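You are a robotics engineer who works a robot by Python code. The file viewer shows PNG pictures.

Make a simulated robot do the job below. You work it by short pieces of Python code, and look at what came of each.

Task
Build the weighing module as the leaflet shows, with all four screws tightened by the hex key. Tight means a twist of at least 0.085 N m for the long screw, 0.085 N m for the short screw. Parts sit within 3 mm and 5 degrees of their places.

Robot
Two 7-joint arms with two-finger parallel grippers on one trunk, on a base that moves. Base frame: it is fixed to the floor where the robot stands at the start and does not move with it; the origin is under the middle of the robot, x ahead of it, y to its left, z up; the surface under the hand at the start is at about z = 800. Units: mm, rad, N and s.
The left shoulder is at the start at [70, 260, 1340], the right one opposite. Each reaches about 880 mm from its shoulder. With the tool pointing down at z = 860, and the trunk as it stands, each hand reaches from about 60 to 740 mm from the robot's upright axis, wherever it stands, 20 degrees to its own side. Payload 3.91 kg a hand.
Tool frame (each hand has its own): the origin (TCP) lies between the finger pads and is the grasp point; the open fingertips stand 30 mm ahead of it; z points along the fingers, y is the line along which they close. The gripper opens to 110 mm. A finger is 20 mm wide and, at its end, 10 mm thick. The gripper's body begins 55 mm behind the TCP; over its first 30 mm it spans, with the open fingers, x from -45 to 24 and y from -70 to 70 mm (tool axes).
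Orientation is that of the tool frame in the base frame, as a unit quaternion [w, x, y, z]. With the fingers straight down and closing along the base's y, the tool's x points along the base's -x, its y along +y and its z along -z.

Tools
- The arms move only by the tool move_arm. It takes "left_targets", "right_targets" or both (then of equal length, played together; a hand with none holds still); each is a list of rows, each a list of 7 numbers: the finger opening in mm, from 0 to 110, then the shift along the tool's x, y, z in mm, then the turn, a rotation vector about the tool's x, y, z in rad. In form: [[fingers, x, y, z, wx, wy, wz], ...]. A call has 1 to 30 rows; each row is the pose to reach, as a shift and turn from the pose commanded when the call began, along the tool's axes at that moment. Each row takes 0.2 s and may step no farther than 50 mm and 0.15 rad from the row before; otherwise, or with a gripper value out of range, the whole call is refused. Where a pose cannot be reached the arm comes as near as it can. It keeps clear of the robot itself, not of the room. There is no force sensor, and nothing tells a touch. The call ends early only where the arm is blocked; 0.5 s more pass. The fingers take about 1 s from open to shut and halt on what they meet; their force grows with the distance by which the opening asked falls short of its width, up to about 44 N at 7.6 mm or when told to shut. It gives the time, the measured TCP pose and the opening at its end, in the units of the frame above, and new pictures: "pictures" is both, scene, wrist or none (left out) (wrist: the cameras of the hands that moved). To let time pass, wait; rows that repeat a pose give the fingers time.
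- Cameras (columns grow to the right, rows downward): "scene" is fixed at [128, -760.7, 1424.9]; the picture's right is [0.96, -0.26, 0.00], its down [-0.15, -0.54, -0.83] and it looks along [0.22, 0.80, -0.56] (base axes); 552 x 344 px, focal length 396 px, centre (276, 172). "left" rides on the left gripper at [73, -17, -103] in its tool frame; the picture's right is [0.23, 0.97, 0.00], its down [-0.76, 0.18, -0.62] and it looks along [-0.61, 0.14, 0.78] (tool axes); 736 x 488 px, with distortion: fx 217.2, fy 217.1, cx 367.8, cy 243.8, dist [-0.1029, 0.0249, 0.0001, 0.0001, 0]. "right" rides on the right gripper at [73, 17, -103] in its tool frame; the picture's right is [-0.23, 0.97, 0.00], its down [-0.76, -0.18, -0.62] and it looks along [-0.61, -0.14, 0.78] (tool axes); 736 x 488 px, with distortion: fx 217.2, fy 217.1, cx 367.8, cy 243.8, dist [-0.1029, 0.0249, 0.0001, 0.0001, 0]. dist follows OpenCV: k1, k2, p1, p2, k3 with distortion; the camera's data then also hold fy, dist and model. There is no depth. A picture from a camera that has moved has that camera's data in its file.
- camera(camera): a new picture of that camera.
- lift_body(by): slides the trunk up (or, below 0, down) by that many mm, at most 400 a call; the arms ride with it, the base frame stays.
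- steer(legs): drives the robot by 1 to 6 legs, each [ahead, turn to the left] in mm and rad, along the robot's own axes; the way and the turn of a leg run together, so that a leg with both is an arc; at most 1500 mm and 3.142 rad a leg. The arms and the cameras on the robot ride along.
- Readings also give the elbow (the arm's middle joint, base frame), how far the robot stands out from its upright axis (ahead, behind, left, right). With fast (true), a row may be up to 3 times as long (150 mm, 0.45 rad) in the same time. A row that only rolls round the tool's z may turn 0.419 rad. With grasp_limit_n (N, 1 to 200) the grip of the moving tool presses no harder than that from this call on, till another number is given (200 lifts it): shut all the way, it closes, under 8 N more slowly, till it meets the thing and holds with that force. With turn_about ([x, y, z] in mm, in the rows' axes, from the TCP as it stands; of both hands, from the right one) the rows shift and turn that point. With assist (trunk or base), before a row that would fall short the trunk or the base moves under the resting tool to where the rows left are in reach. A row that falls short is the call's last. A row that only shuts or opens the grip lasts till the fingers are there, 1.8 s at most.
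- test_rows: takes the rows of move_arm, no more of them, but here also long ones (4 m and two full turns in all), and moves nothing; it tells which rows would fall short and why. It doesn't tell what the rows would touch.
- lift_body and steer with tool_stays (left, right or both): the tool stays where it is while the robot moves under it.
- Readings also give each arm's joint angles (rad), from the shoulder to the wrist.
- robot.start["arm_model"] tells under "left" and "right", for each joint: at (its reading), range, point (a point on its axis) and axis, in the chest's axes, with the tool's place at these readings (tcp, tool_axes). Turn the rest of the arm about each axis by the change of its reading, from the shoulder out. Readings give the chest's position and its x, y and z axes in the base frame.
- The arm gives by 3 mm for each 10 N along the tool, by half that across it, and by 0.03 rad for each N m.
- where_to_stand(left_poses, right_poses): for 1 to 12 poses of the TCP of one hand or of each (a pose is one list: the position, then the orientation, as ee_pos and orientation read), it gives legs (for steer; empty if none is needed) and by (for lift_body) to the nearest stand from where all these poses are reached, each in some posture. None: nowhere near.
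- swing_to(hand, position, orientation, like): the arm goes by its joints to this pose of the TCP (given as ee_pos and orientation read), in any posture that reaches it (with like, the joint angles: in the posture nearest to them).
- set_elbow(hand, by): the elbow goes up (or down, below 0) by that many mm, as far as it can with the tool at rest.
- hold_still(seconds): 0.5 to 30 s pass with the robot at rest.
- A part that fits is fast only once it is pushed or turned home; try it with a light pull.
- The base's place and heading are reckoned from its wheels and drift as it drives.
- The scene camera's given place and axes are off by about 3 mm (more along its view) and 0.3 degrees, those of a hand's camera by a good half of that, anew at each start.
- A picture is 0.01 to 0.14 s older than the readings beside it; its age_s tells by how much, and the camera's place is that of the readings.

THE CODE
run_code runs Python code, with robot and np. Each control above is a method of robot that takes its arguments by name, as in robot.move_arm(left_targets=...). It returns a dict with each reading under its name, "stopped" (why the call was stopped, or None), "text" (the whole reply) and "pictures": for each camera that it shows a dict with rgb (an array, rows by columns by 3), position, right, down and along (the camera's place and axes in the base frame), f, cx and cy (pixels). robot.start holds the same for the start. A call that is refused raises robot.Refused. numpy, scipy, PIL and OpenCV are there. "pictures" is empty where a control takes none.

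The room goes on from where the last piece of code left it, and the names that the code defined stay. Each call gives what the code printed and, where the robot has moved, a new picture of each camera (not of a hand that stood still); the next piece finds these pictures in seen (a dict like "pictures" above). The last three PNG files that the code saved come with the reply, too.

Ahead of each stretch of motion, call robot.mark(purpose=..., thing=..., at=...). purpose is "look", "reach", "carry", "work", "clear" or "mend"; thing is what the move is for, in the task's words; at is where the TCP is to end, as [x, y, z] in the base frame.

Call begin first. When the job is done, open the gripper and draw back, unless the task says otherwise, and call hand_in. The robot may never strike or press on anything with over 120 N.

Request:
begin()

```text
The code runs in /workdir/runs/start0.
time: 0.0
left_ee_pos: [362.3, 136.9, 1136.7]
left_orientation: [-0.001, -0.001, 1.0, 0.0]
left_gripper_width: 110.1
left_joint angles: [1.958, 0.342, -1.794, 2.403, -1.241, 0.178, -2.66]
left_elbow: [413.1, 358.7, 1472.0]
right_ee_pos: [357.1, -149.6, 1123.0]
right_orientation: [0.0, 0.001, 1.0, 0.001]
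right_gripper_width: 109.8
right_joint angles: [1.929, 0.367, -1.82, 2.438, -1.241, 0.127, -2.66]
right_elbow: [415.1, -368.6, 1459.1]
trunk travel left (down, up): [-850.0, 90.0]
robot x, y, heading: [1.0, 1.7, 0.002]
stands out: [489.0, 284.0, 434.0, 444.0]
chest position: [-0.6, 0.5, 1340.6]
chest axes: [[1.0, 0.0, -0.0002], [0.0, 1.0, 0.0], [0.0002, 0.0, 1.0]]
at 0 s; pictures: scene, right, left
```

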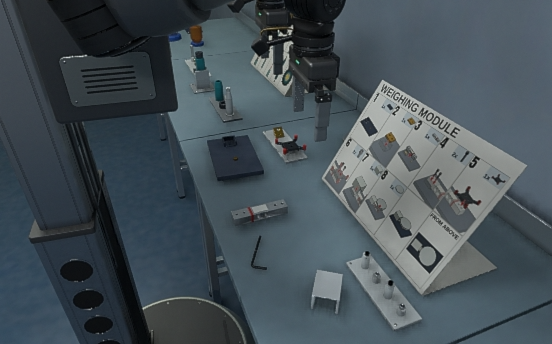

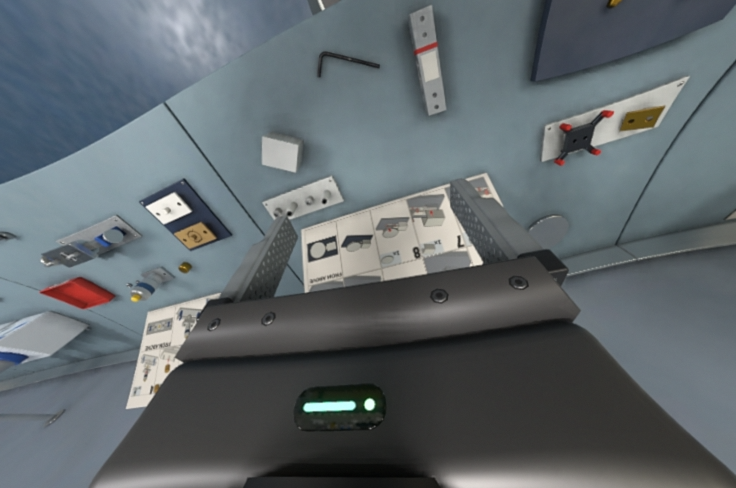

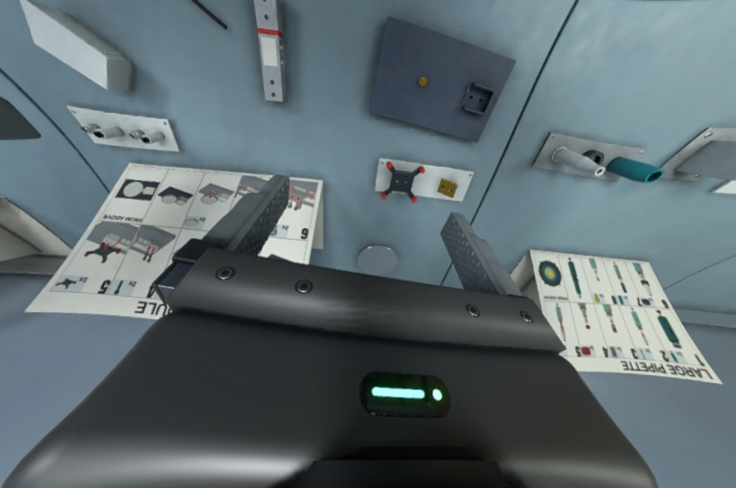

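```python
from PIL import Image
import cv2, pickle
print(robot.start.keys())
P=robot.start['pictures']
for k,v in P.items():
    print(k,{a:b for a,b in v.items() if a!='rgb'}, v['rgb'].shape)
print(robot.start['arm_model'])
def crop(img,x0,y0,x1,y1,s,name,rot=0):
    im=Image.fromarray(img).crop((x0,y0,x1,y1)).resize(((x1-x0)*s,(y1-y0)*s),Image.LANCZOS)
    if rot: im=im.rotate(rot,expand=True)
    im.save(name)
crop(P['scene']['rgb'],310,70,540,310,5,'a.png')
crop(P['scene']['rgb'],190,110,440,340,5,'b.png')
crop(P['left']['rgb'],20,150,340,330,4,'c.png',180)
```

```text
dict_keys(['stopped', 'text', 'time', 'left_ee_pos', 'left_orientation', 'left_gripper_width', 'left_joint angles', 'left_elbow', 'right_ee_pos', 'right_orientation', 'right_gripper_width', 'right_joint angles', 'right_elbow', 'trunk travel left (down, up)', 'robot x, y, heading', 'stands out', 'chest position', 'chest axes', 'pictures', 'arm_model'])
scene {'position': array([ 128. , -760.7, 1424.9]), 'right': array([ 0.9645, -0.2641,  0.    ]), 'down': array([-0.1474, -0.5381, -0.8299]), 'along': array([ 0.2192,  0.8004, -0.558 ]), 'f': 396.0, 'cx': 276.0, 'cy': 172.0, 'age_s': 0.055} (344, 552, 3)
right {'position': array([ 285.6, -133.5, 1226.5]), 'right': array([0.2279, 0.9737, 0.0025]), 'down': array([ 0.7609, -0.1796,  0.6235]), 'along': array([ 0.6076, -0.1403, -0.7818]), 'f': 217.2, 'cx': 367.8, 'cy': 243.8, 'fy': 217.1, 'dist': array([-1.029e-01,  2.490e-02,  1.000e-04,  1.000e-04,  0.000e+00]), 'model': 'radial', 'age_s': 0.036} (488, 736, 3)
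left {'position': array([ 289. ,  119.3, 1240.2]), 'right': array([-0.2286,  0.9735, -0.0014]), 'down': array([0.7611, 0.1797, 0.6232]), 'along': array([ 0.6071,  0.1414, -0.782 ]), 'f': 217.2, 'cx': 367.8, 'cy': 243.8, 'fy': 217.1, 'dist': array([-1.029e-01,  2.490e-02,  1.000e-04,  1.000e-04,  0.000e+00]), 'model': 'radial', 'age_s': 0.026} (488, 736, 3)
{'left': {'at': [1.95826, 0.34174, -1.79507, 2.40349, -1.24058, 0.17872, -2.66023], 'range': [[-1.15192, 2.96706], [-0.40143, 2.56563], [-2.56563, 2.56563], [0.03491, 2.51327], [-1.46608, 1.46608], [-2.00713, 2.00713], [-3.00197, 3.00197]], 'point': [[69.8, 187.8, 0.1], [69.8, 260.2, 0.1], [168.8, 298.2, 40.5], [411.8, 358.5, 132.3], [349.5, 143.4, 63.8], [361.8, 137.0, -12.5], [361.8, 137.0, -67.5]], 'axis': [[0.0, -1.0, 0.0], [-0.3779, 0.0, 0.9258], [-0.8723, -0.3351, -0.3561], [0.2995, 0.2095, -0.9308], [-0.8728, 0.4541, -0.1787], [0.4616, 0.8871, -0.0003], [-0.0007, 0.0007, 1.0]], 'slides': [False, False, False, False, False, False, False], 'tcp': [361.9, 136.9, -202.5], 'tool_axes': [[-1.0, -0.0015, -0.0007], [-0.0015, 1.0, -0.0007], [0.0007, -0.0007, -1.0]]}, 'right': {'at': [1.92859, 0.36634, -1.82073, 2.43753, -1.2411, 0.12654, -2.66041], 'range': [[-1.15192, 2.96706], [-0.40143, 2.56563], [-2.56563, 2.56563], [0.03491, 2.51327], [-1.46608, 1.46608], [-2.00713, 2.00713], [-3.00197, 3.00197]], 'point': [[69.8, -187.8, 0.1], [69.8, -260.1, 0.1], [169.0, -300.8, 37.2], [413.4, -367.6, 120.4], [347.9, -154.2, 50.0], [356.7, -149.6, -26.9], [356.7, -149.5, -81.9]], 'axis': [[0.0, -1.0, 0.0], [0.3503, 0.0, -0.9366], [0.8745, -0.3582, 0.3271], [-0.2565, 0.2309, 0.9386], [0.8799, 0.4576, 0.1279], [-0.4615, 0.8872, 0.0005], [0.0012, 0.0012, -1.0]], 'slides': [False, False, False, False, False, False, False], 'tcp': [356.9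, -149.3, -216.9], 'tool_axes': [[-1.0, 0.0014, -0.0012], [0.0014, 1.0, 0.0012], [0.0012, 0.0012, -1.0]]}}
at 0 s; pictures: a.png, b.png, c.png
```

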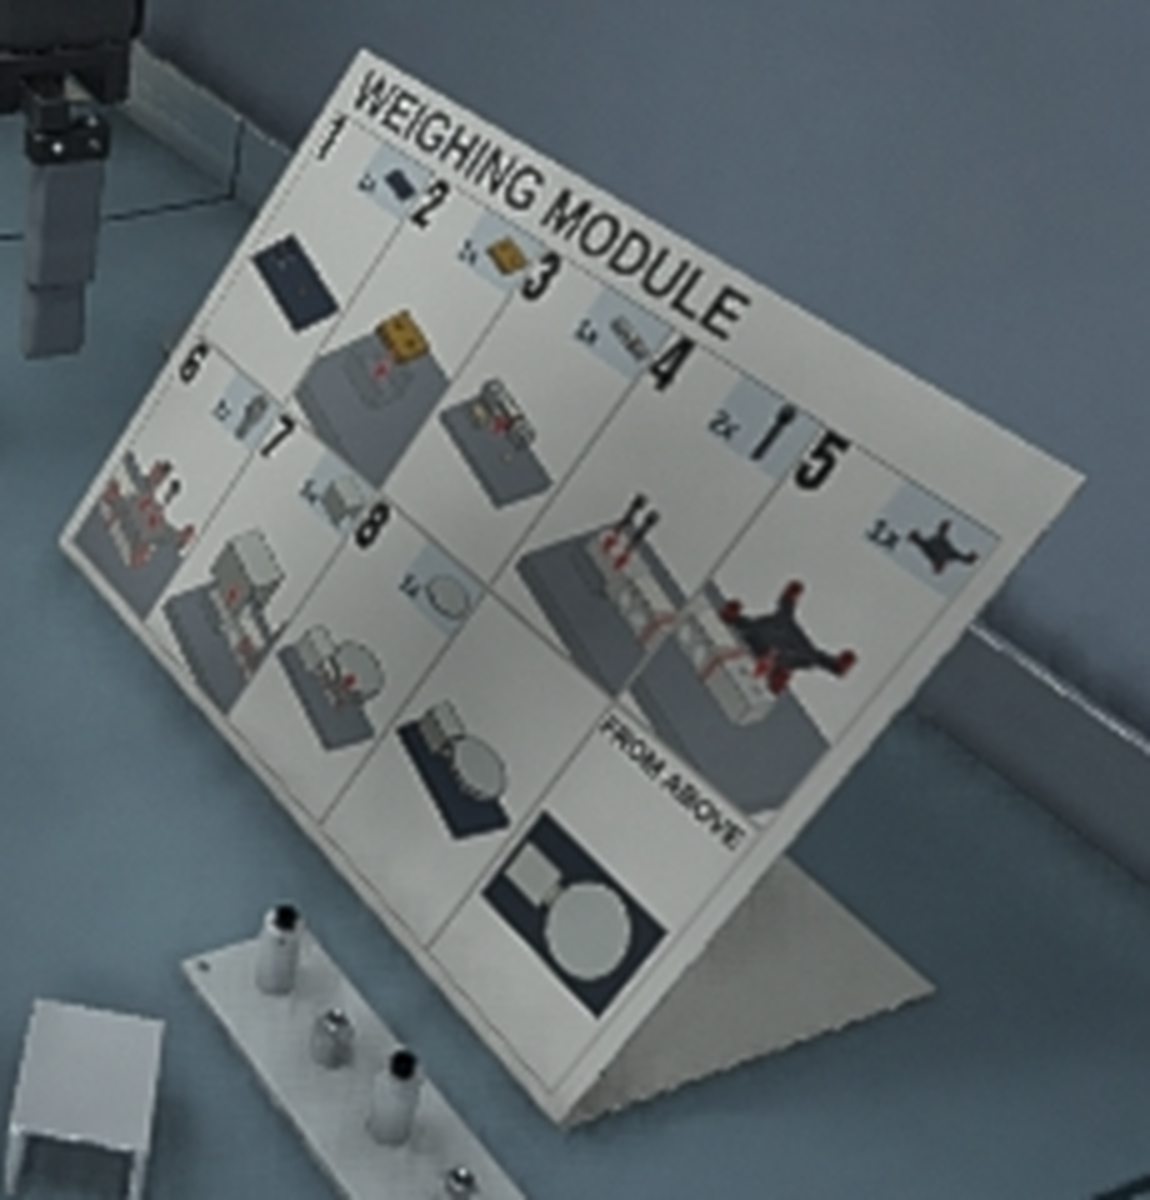

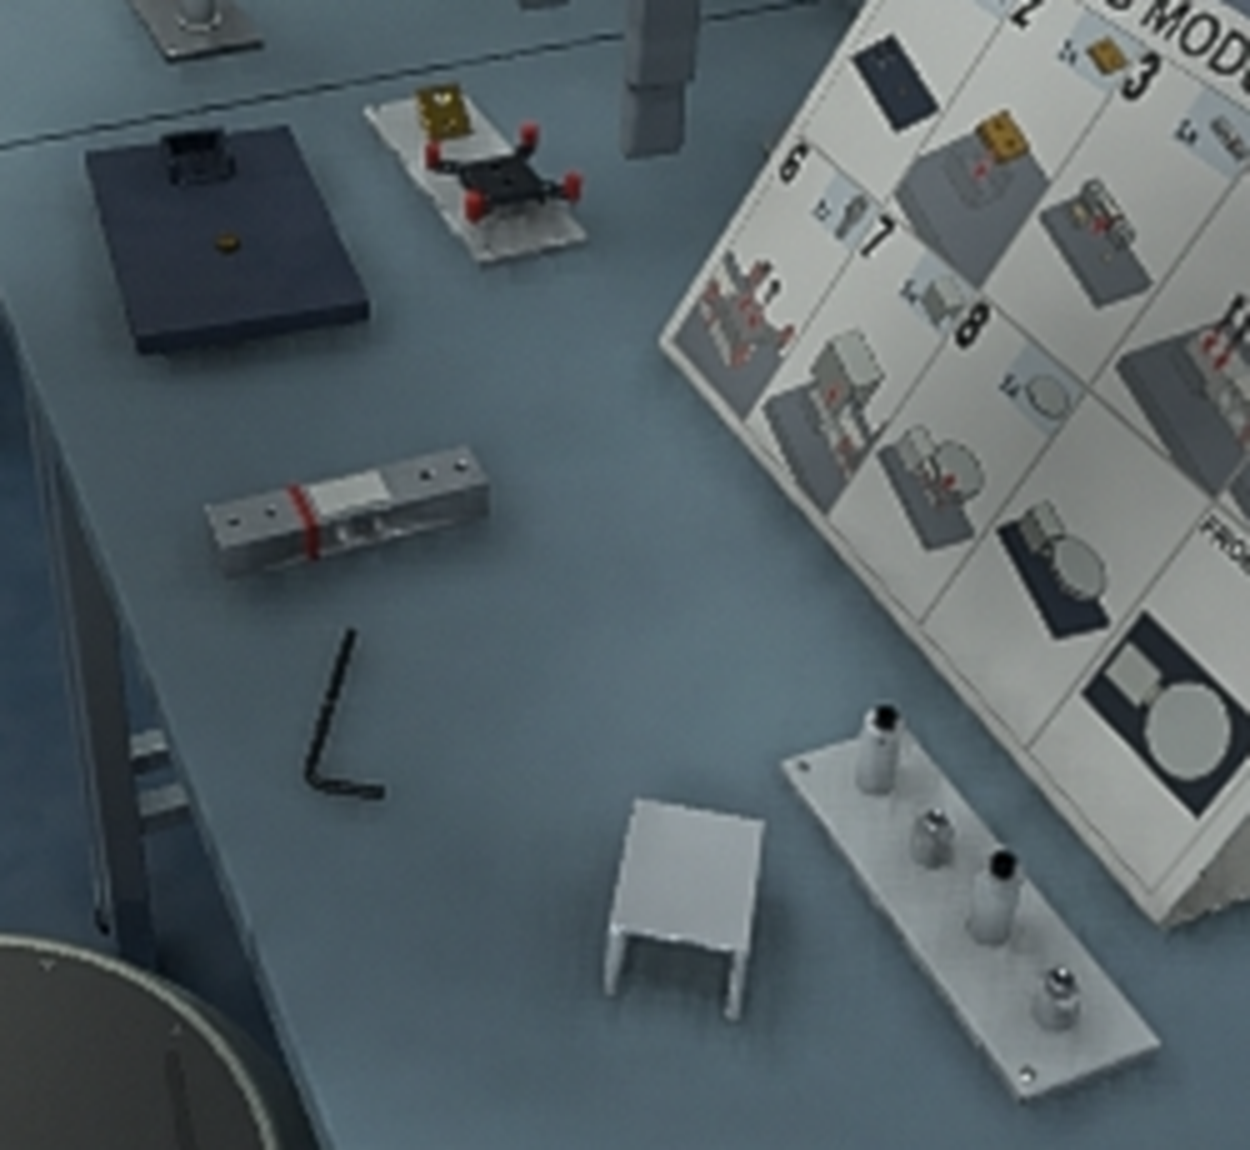

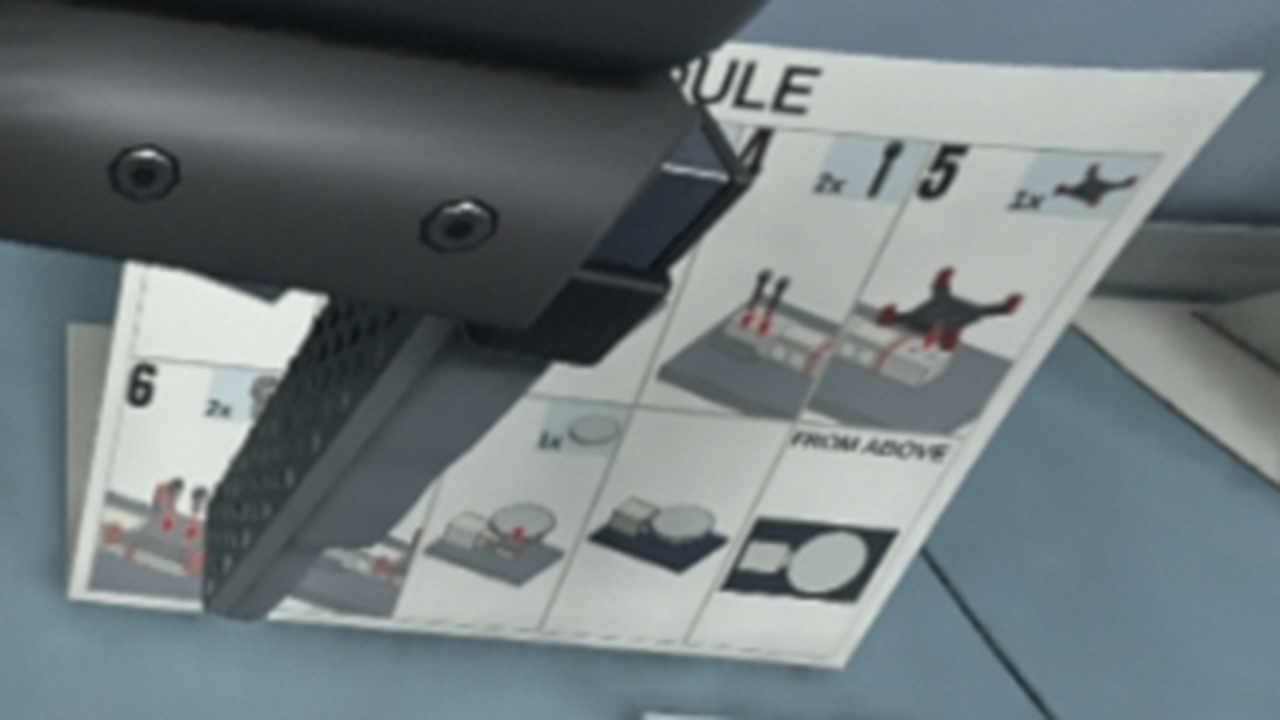

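```python
lib = r'''
import numpy as np, cv2
from PIL import Image, ImageDraw
from scipy.spatial.transform import Rotation as Rot
def camR(c): return np.array([c['right'],c['down'],c['along']],float)
def proj(c,X):
    X=np.asarray(X,float); sh=X.shape[:-1]
    p=(X.reshape(-1,3)-c['position'])@camR(c).T
    z=np.where(p[:,2]>1e-6,p[:,2],1e-6)
    x=p[:,0]/z; y=p[:,1]/z
    if 'dist' in c:
        k1,k2,p1,p2,k3=c['dist']; r2=x*x+y*y
        r2=np.minimum(r2,1e4)
        k=1+k1*r2+k2*r2*r2
        x,y=x*k+2*p1*x*y+p2*(r2+2*x*x), y*k+p1*(r2+2*y*y)+2*p2*x*y
    u=c['f']*x+c['cx']; v=c.get('fy',c['f'])*y+c['cy']
    return np.stack([u,v],-1).reshape(sh+(2,))
def ray(c,uv):
    u,v=uv
    xd=(u-c['cx'])/c['f']; yd=(v-c['cy'])/c.get('fy',c['f'])
    x,y=xd,yd
    if 'dist' in c:
        k1,k2,p1,p2,k3=c['dist']
        for i in range(100):
            r2=x*x+y*y; k=1+k1*r2+k2*r2*r2
            x=(xd-2*p1*x*y-p2*(r2+2*x*x))/k; y=(yd-p1*(r2+2*y*y)-2*p2*x*y)/k
    d=camR(c).T@np.array([x,y,1.]); return d/np.linalg.norm(d)
def onz(c,uv,z):
    d=ray(c,uv); p=np.array(c['position'],float); return p+d*(z-p[2])/d[2]
def tri(obs):
    A=np.zeros((3,3)); b=np.zeros(3)
    for c,uv in obs:
        d=ray(c,uv); M=np.eye(3)-np.outer(d,d); A+=M; b+=M@c['position']
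    X=np.linalg.solve(A,b)
    return X,[np.round(proj(c,X)-np.array(uv),1).tolist() for c,uv in obs]
def plane_img(c,O,U,V,w,h,off=0.5):
    jj,ii=np.meshgrid(np.arange(w),np.arange(h))
    X=np.asarray(O,float)+jj[...,None]*np.asarray(U,float)+ii[...,None]*np.asarray(V,float)
    uv=(proj(c,X)-off).astype(np.float32)
    return cv2.remap(np.asarray(c['rgb']),uv[...,0],uv[...,1],cv2.INTER_CUBIC)
def top(c,x0,x1,y0,y1,z,s,name=None,grid=50,gain=1.0,marks=()):
    # picture: up = +x, left = +y
    w=int((y1-y0)*s); h=int((x1-x0)*s)
    im=plane_img(c,[x1,y1,z],[0,-1/s,0],[-1/s,0,0],w,h)
    im=Image.fromarray(np.clip(im.astype(float)*gain,0,255).astype(np.uint8)); d=ImageDraw.Draw(im)
    if grid:
        for x in np.arange(np.ceil(x0/grid)*grid,x1+1e-6,grid):
            r=(x1-x)*s; d.line([(0,r),(12,r)],fill=(255,255,0)); d.text((14,r-5),'%g'%x,fill=(255,255,0))
            for y in np.arange(np.ceil(y0/grid)*grid,y1+1e-6,grid):
                q=(y1-y)*s; d.line([(q-2,r),(q+2,r)],fill=(255,255,0)); d.line([(q,r-2),(q,r+2)],fill=(255,255,0))
        for y in np.arange(np.ceil(y0/grid)*grid,y1+1e-6,grid):
            q=(y1-y)*s; d.line([(q,0),(q,12)],fill=(255,255,0)); d.text((q-8,14),'%g'%y,fill=(255,255,0))
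    for m in marks:
        q=(y1-m[1])*s; r=(x1-m[0])*s; d.line([(q-5,r),(q+5,r)],fill=(0,255,0)); d.line([(q,r-5),(q,r+5)],fill=(0,255,0))
    if name: im.save(name)
    return im
def zoom(c,x0,y0,x1,y1,s,name=None,pts=(),gain=1.0,tick=10,gamma=1.0):
    img=c['rgb'] if isinstance(c,dict) else c
    img=np.clip(255*(np.asarray(img).astype(float)*gain/255)**gamma,0,255).astype(np.uint8)
    im=Image.fromarray(img).crop((x0,y0,x1,y1)).resize((int((x1-x0)*s),int((y1-y0)*s)),Image.BICUBIC); d=ImageDraw.Draw(im)
    if tick:
        for x in range(int(np.ceil(x0/tick)*tick),x1,tick):
            d.line([((x-x0)*s,0),((x-x0)*s,8)],fill=(255,255,0)); d.text(((x-x0)*s-8,9),str(x),fill=(255,255,0))
        for y in range(int(np.ceil(y0/tick)*tick),y1,tick):
            d.line([(0,(y-y0)*s),(8,(y-y0)*s)],fill=(255,255,0)); d.text((10,(y-y0)*s-5),str(y),fill=(255,255,0))
    for X in pts:
        u,v=proj(c,X) if len(X)==3 else X
        q=(u-x0)*s; r=(v-y0)*s; d.line([(q-5,r),(q+5,r)],fill=(0,255,0)); d.line([(q,r-5),(q,r+5)],fill=(0,255,0))
    if name: im.save(name)
    return im
def avgcam(robot,name,n=8):
    L=[robot.camera(camera=name)['pictures'][name] for i in range(n)]
    c=dict(L[-1]); c['rgb']=np.clip(np.mean([l['rgb'].astype(float) for l in L],0)+0.5,0,255).astype(np.uint8); return c
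def side(ims,name):
    w=sum(i.width for i in ims); h=max(i.height for i in ims); o=Image.new('RGB',(w,h)); x=0
    for i in ims: o.paste(i,(x,0)); x+=i.width
    o.save(name); return o
'''
open('lib.py','w').write(lib); exec(lib)
r=robot.camera(camera='scene'); print(r['text'], r.keys())
S0=avgcam(robot,'scene',10); L0=avgcam(robot,'left',10); R0=avgcam(robot,'right',10)
print(np.abs(S0['rgb'].astype(float)-P['scene']['rgb']).mean())
top(S0,250,700,-450,350,800,1.6,'a.png')
top(L0,250,700,-450,350,800,1.6,'b.png')
top(R0,250,700,-450,350,800,1.6,'c.png')
```

```text
taken dict_keys(['stopped', 'text', 'taken', 'pictures'])
0.599448095719582
at 0 s; pictures: a.png, b.png, c.png
```

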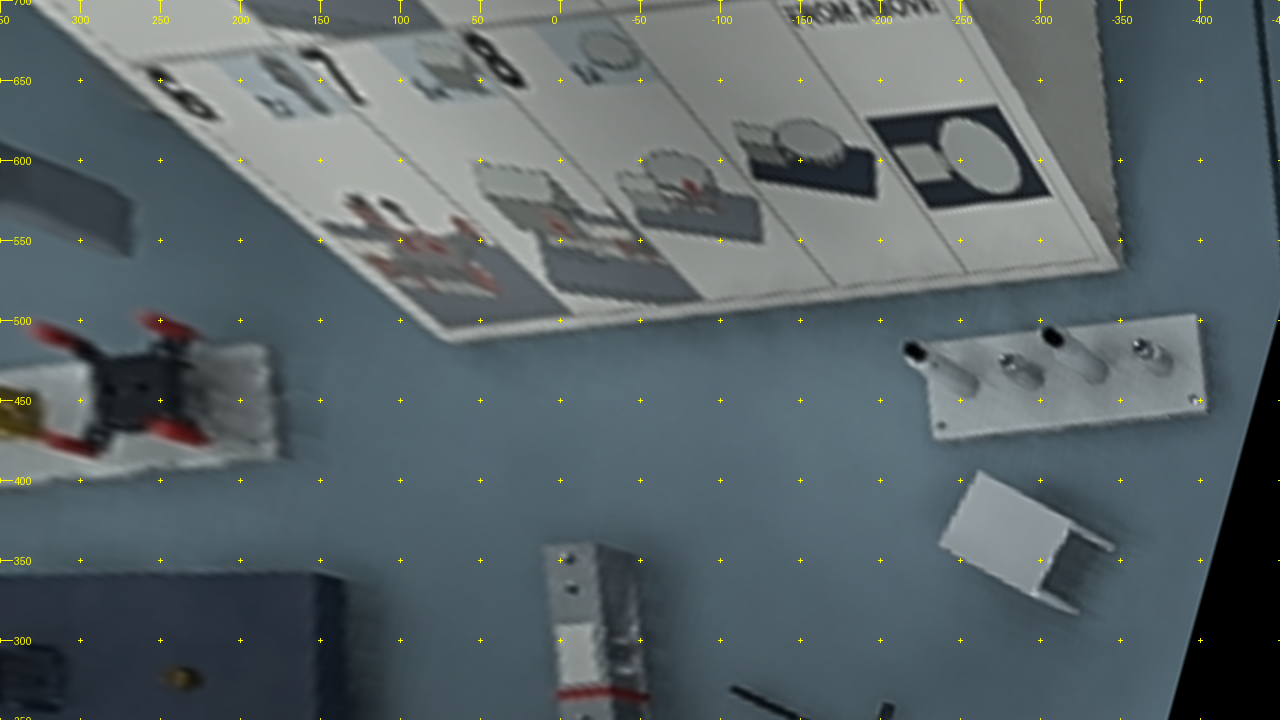

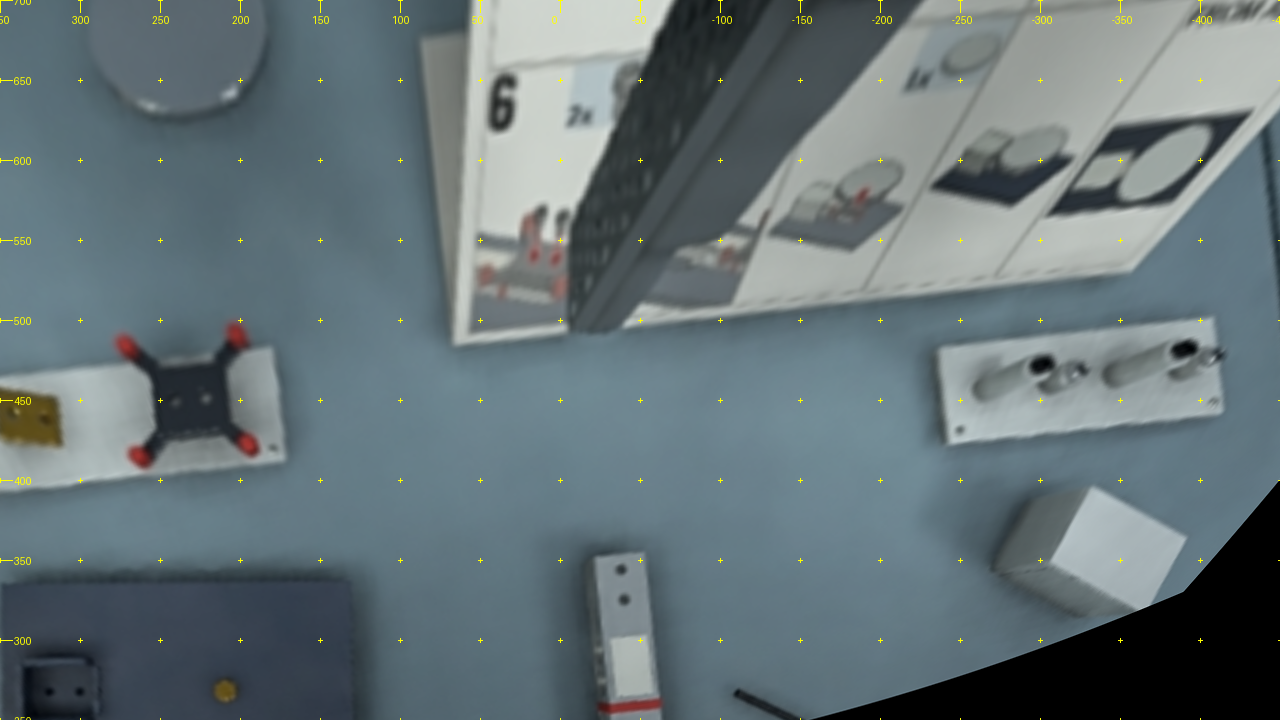

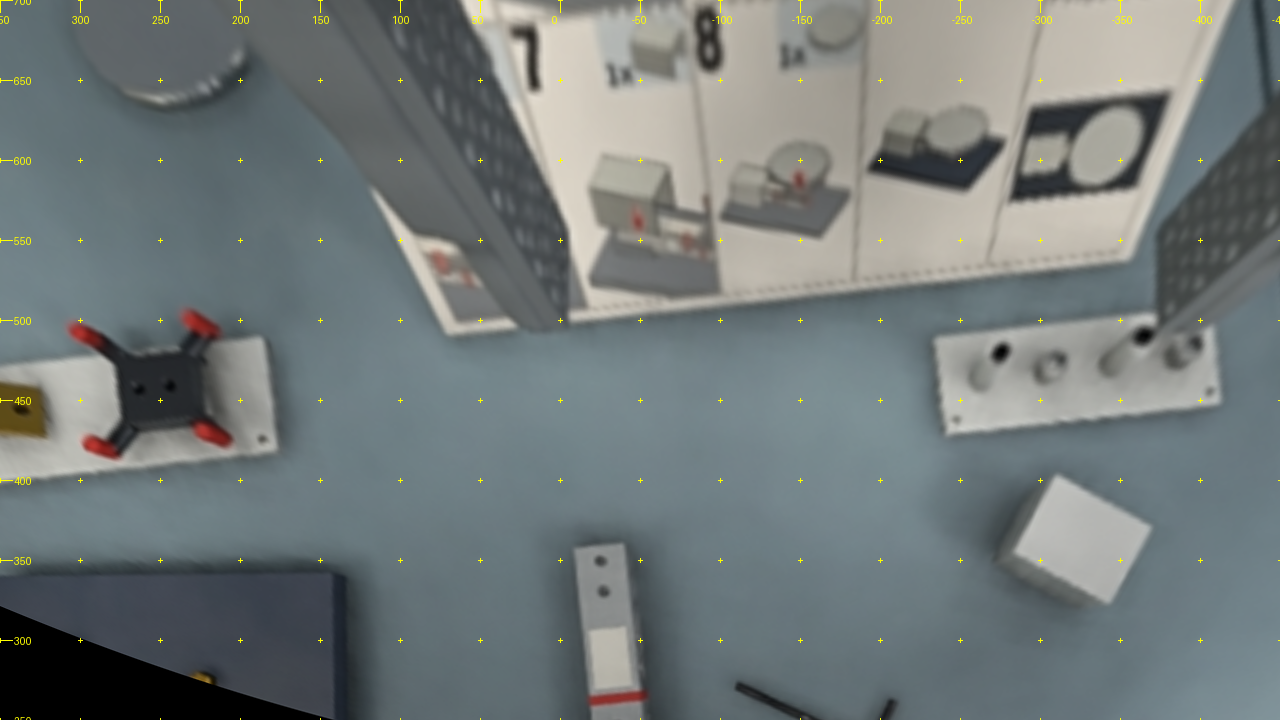

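```python
# leaflet corners
tl=(310+362/5,70+45/5); tr=(310+1087/5,70+476/5); br=(310+563/5,70+1127/5); bl=(310+58/5,70+542/5)
BL=onz(S0,bl,800); BR=onz(S0,br,800); print(BL,BR)
TR,e=tri([(S0,tr),(L0,(340-1262/4,330-72/4))]); print(TR,e)
TL=BL+TR-BR; print(TL,proj(S0,TL),tl)
H=cv2.getPerspectiveTransform(np.float32([tl,tr,br,bl])-0.5,np.float32([[0,0],[1600,0],[1600,1100],[0,1100]]))
Image.fromarray(np.clip(cv2.warpPerspective(S0['rgb'],H,(1600,1100),flags=cv2.INTER_CUBIC)*1.5,0,255).astype(np.uint8)).save('a.png')
Image.fromarray(plane_img(R0,TL,(TR-TL)/1600,(BL-TL)/1100,1600,1100)).save('b.png')
Image.fromarray(plane_img(L0,TL,(TR-TL)/1600,(BL-TL)/1100,1600,1100)).save('c.png')
```

```text
[486.57298649  71.8531893  800.        ] [ 533.82607508 -351.33748863  800.        ]
[ 679.25155153 -336.29085711 1065.09958664] [[-0.1, 0.2], [-0.1, 0.2]]
[ 631.99846294   86.89982081 1065.09958664] [380.9377782   79.25473232] (382.4, 79.0)
at 0 s; pictures: a.png, b.png, c.png
```

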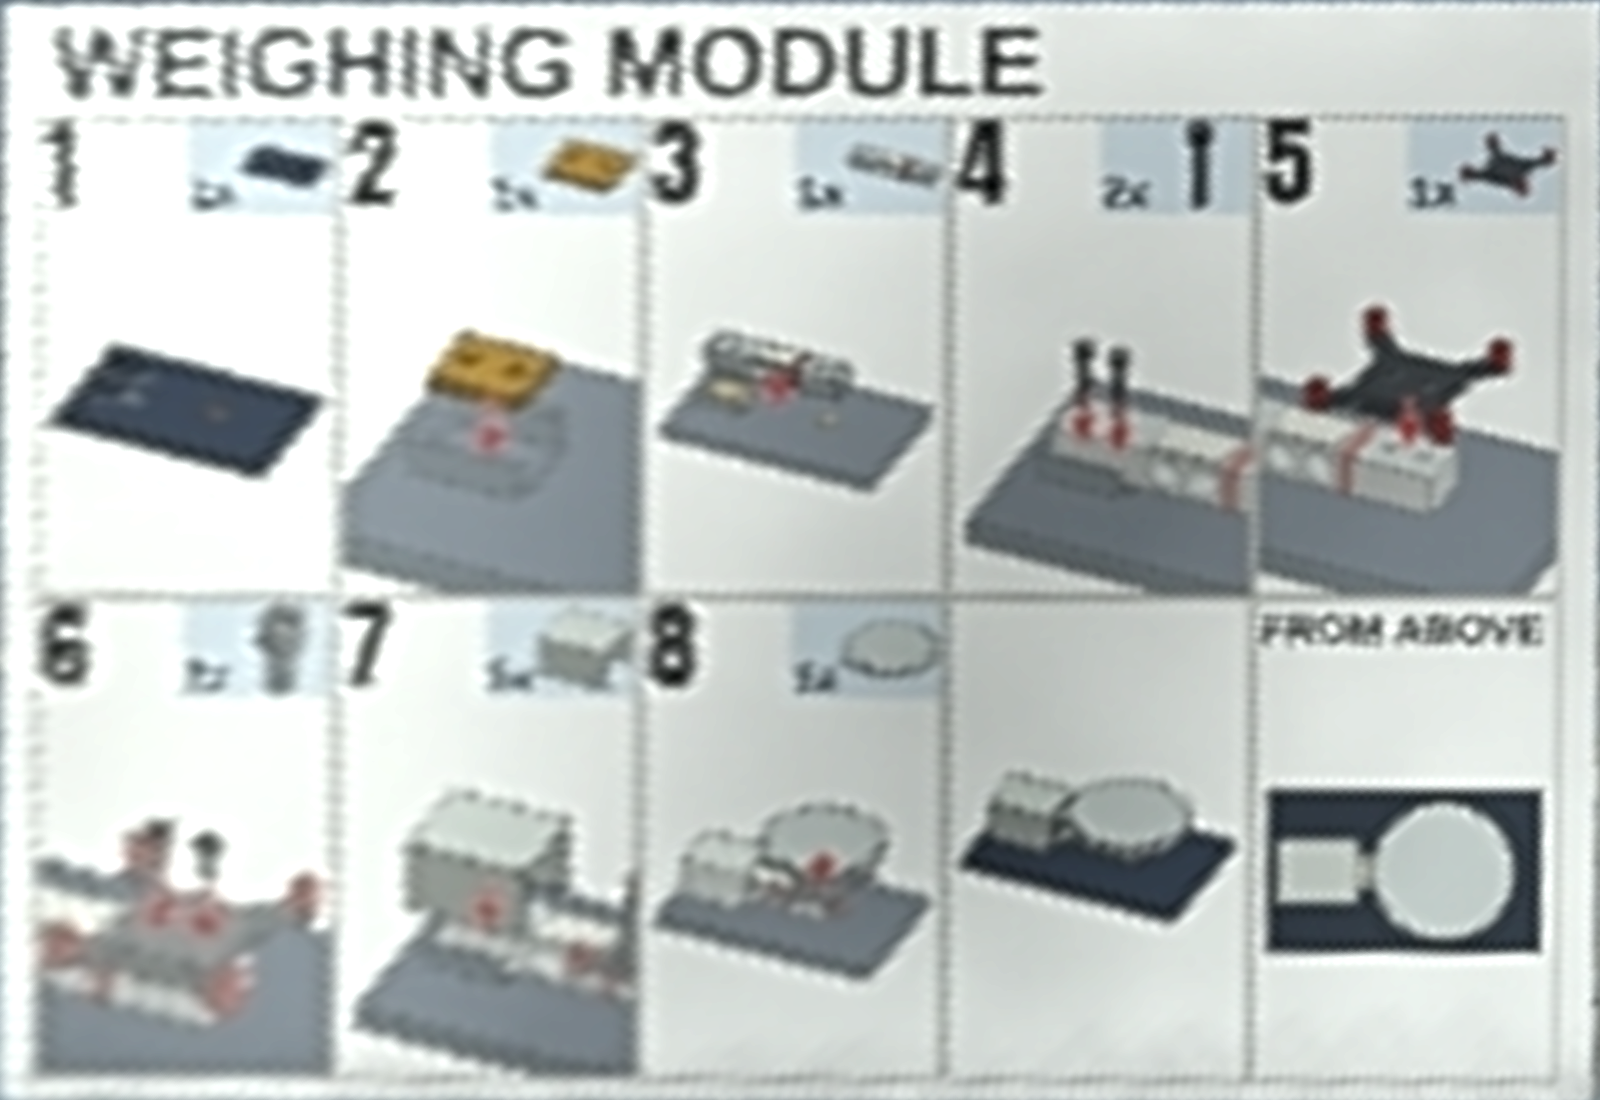

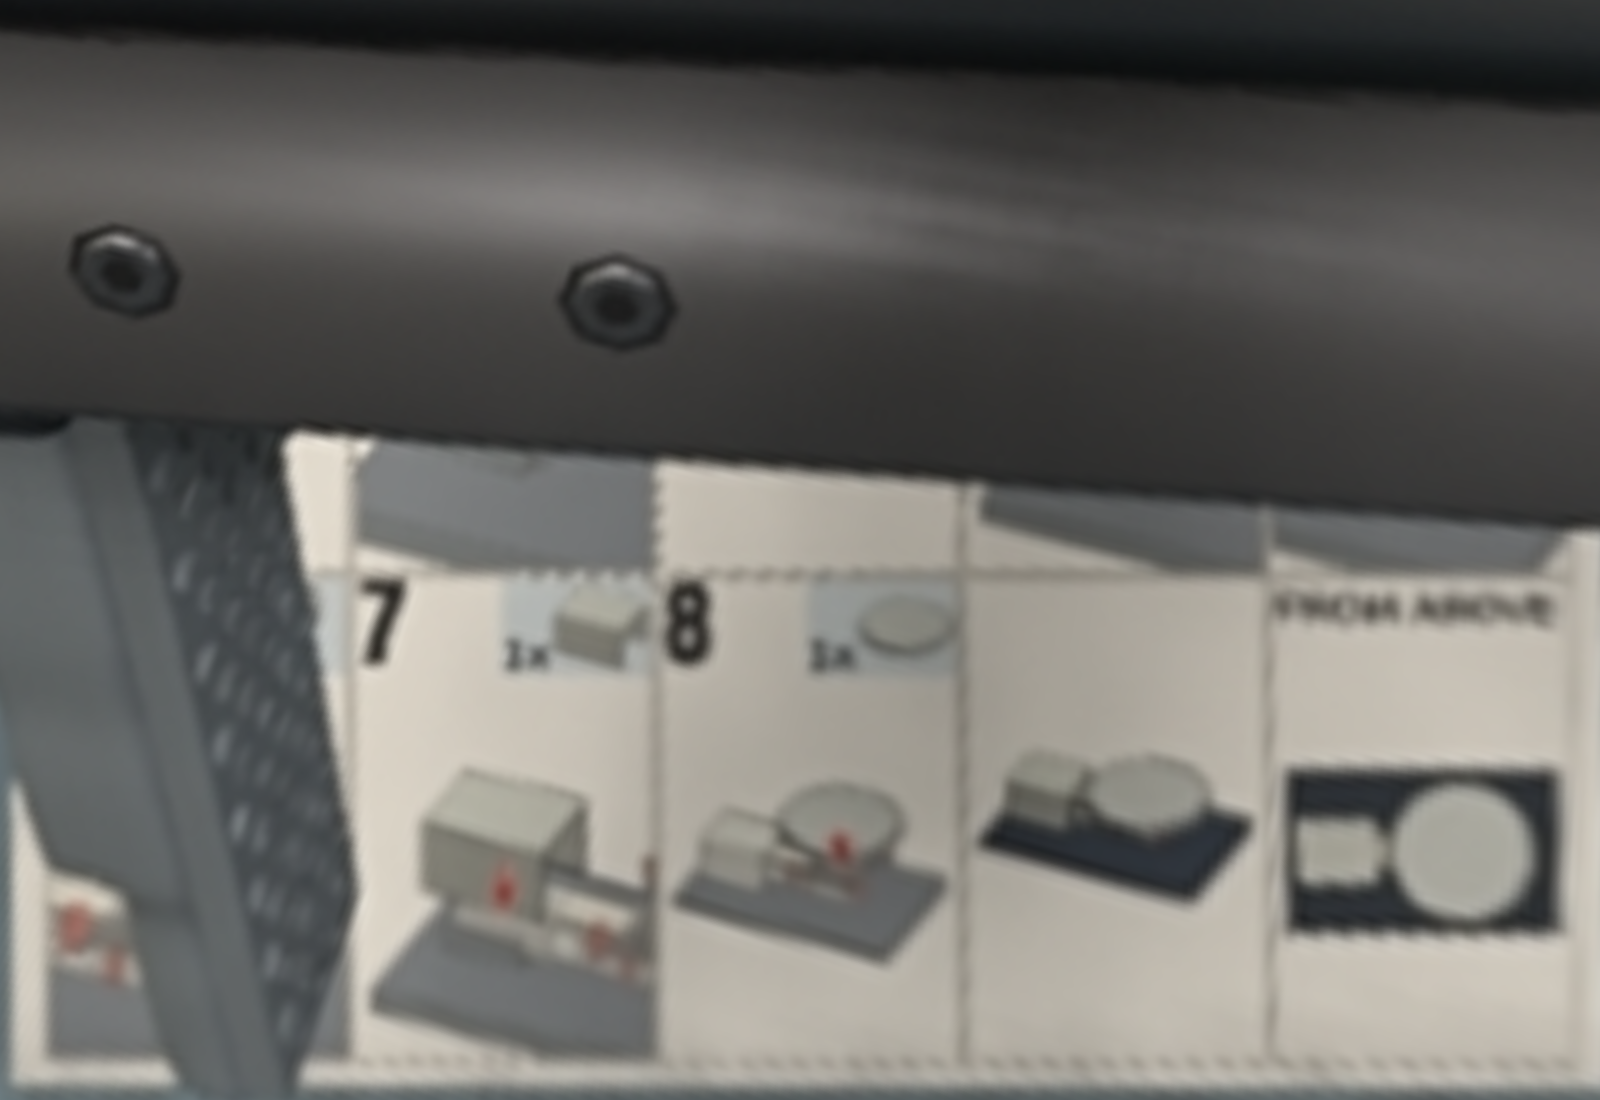

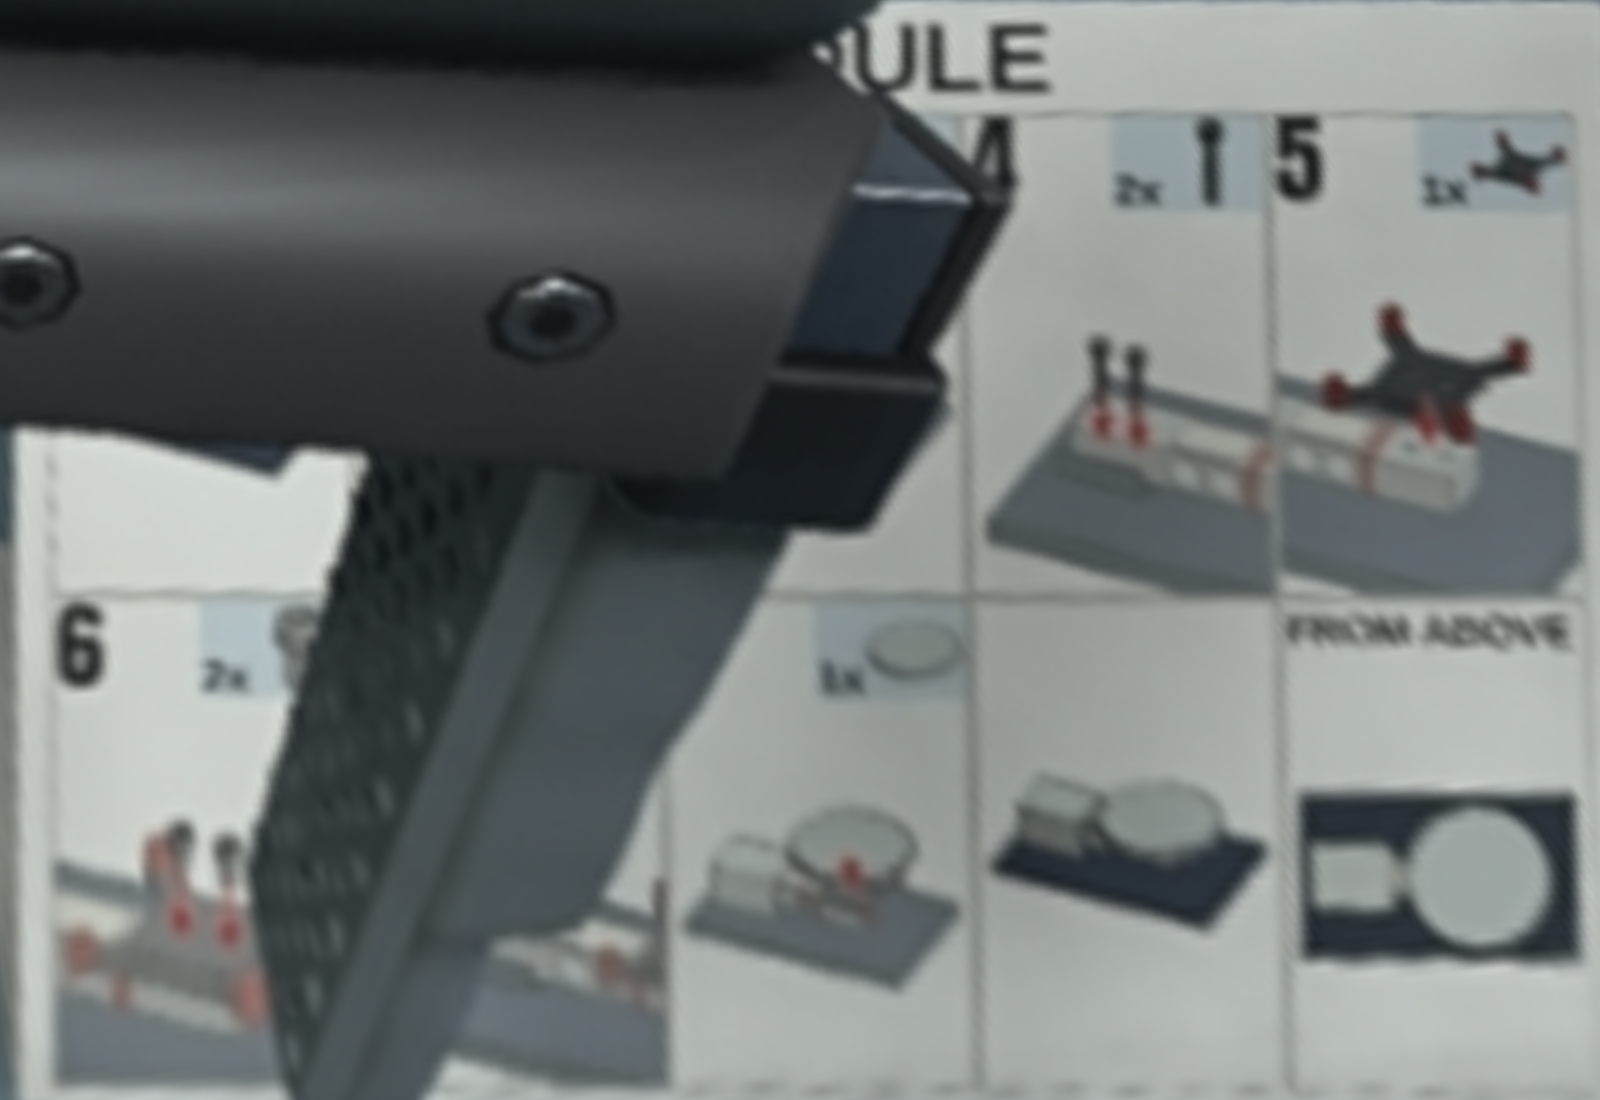

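```python
zoom(L0,355,5,535,215,6,'a.png',gain=1.3)
zoom(R0,490,0,710,180,6,'b.png',gain=1.3)
zoom(S0,195,115,325,195,10,'c.png',gain=1.6)
```

```text
at 0 s; pictures: a.png, b.png, c.png
```

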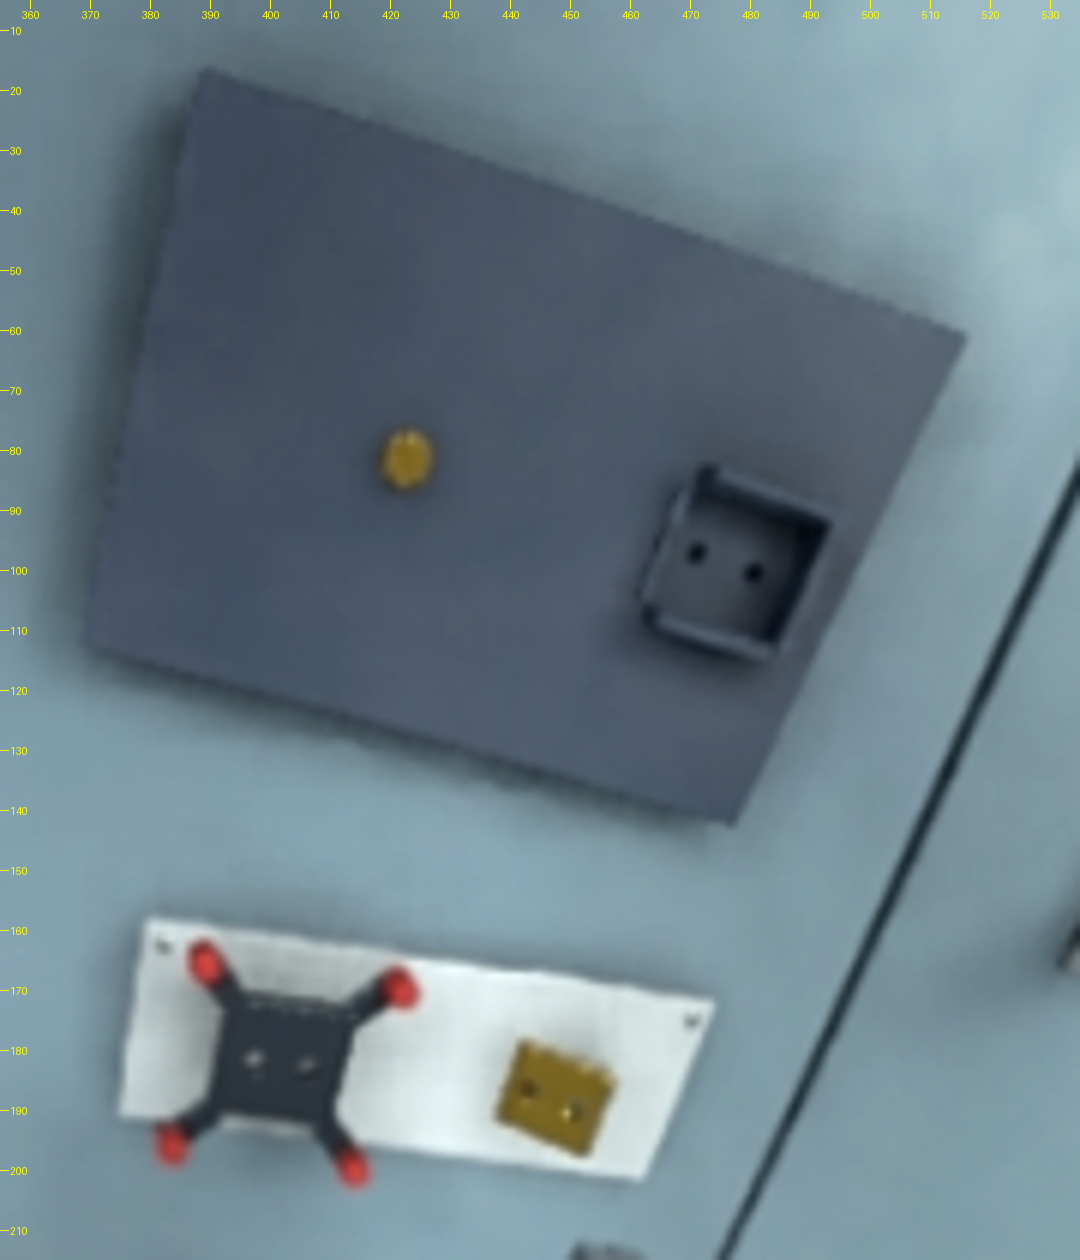

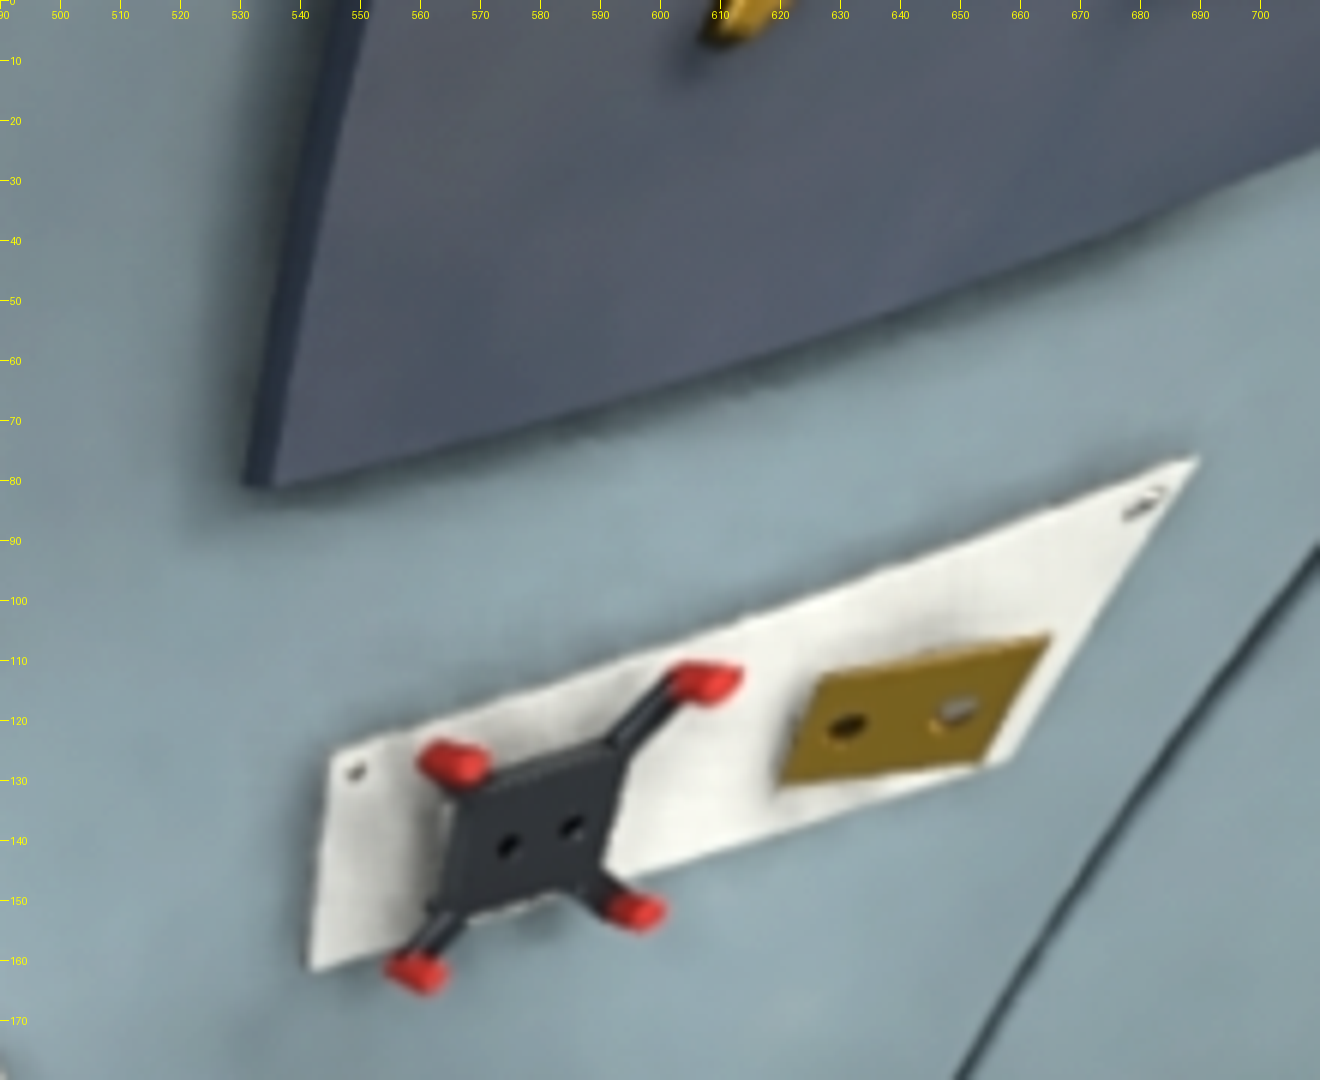

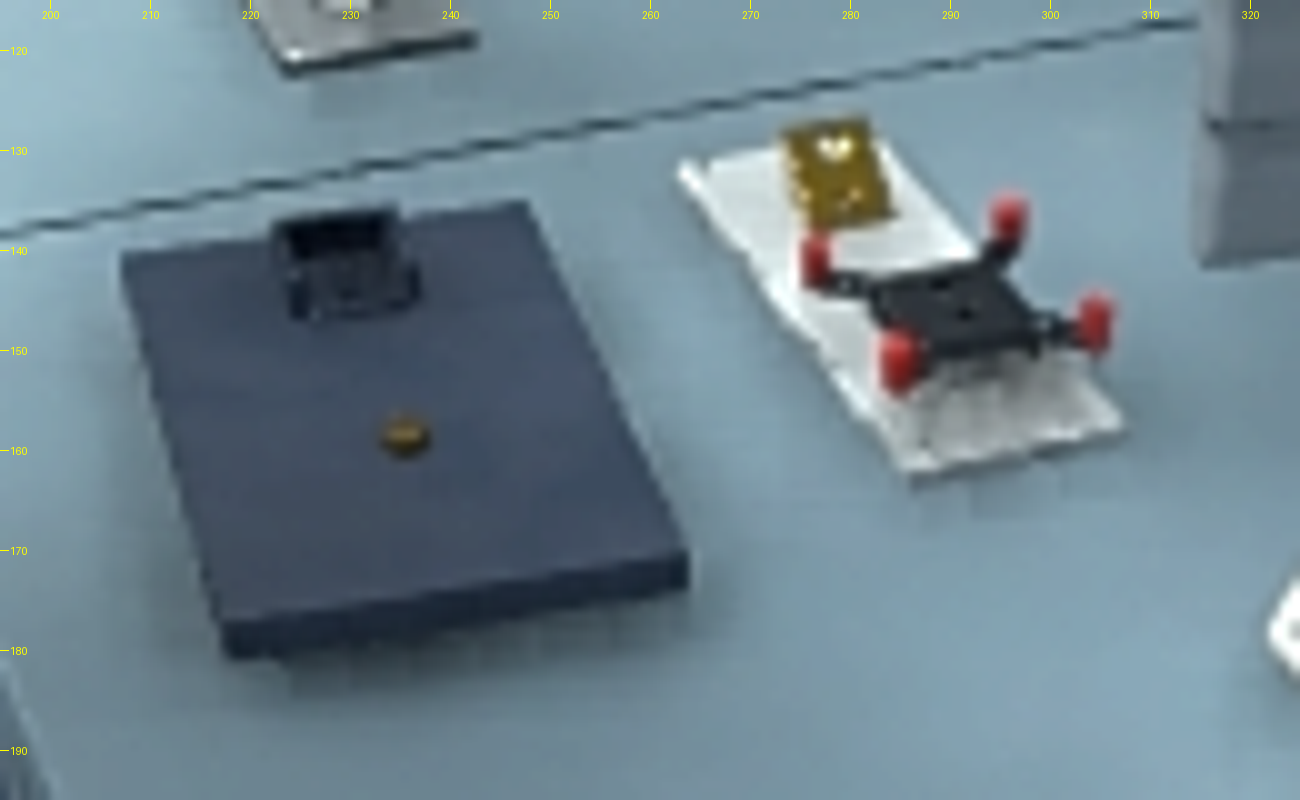

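```python
zoom(R0,250,0,460,230,5,'a.png',gain=1.2)
zoom(L0,10,0,300,160,5,'b.png',gain=1.3)
zoom(S0,220,190,430,335,7,'c.png',gain=1.6)
```

```text
at 0 s; pictures: a.png, b.png, c.png
```

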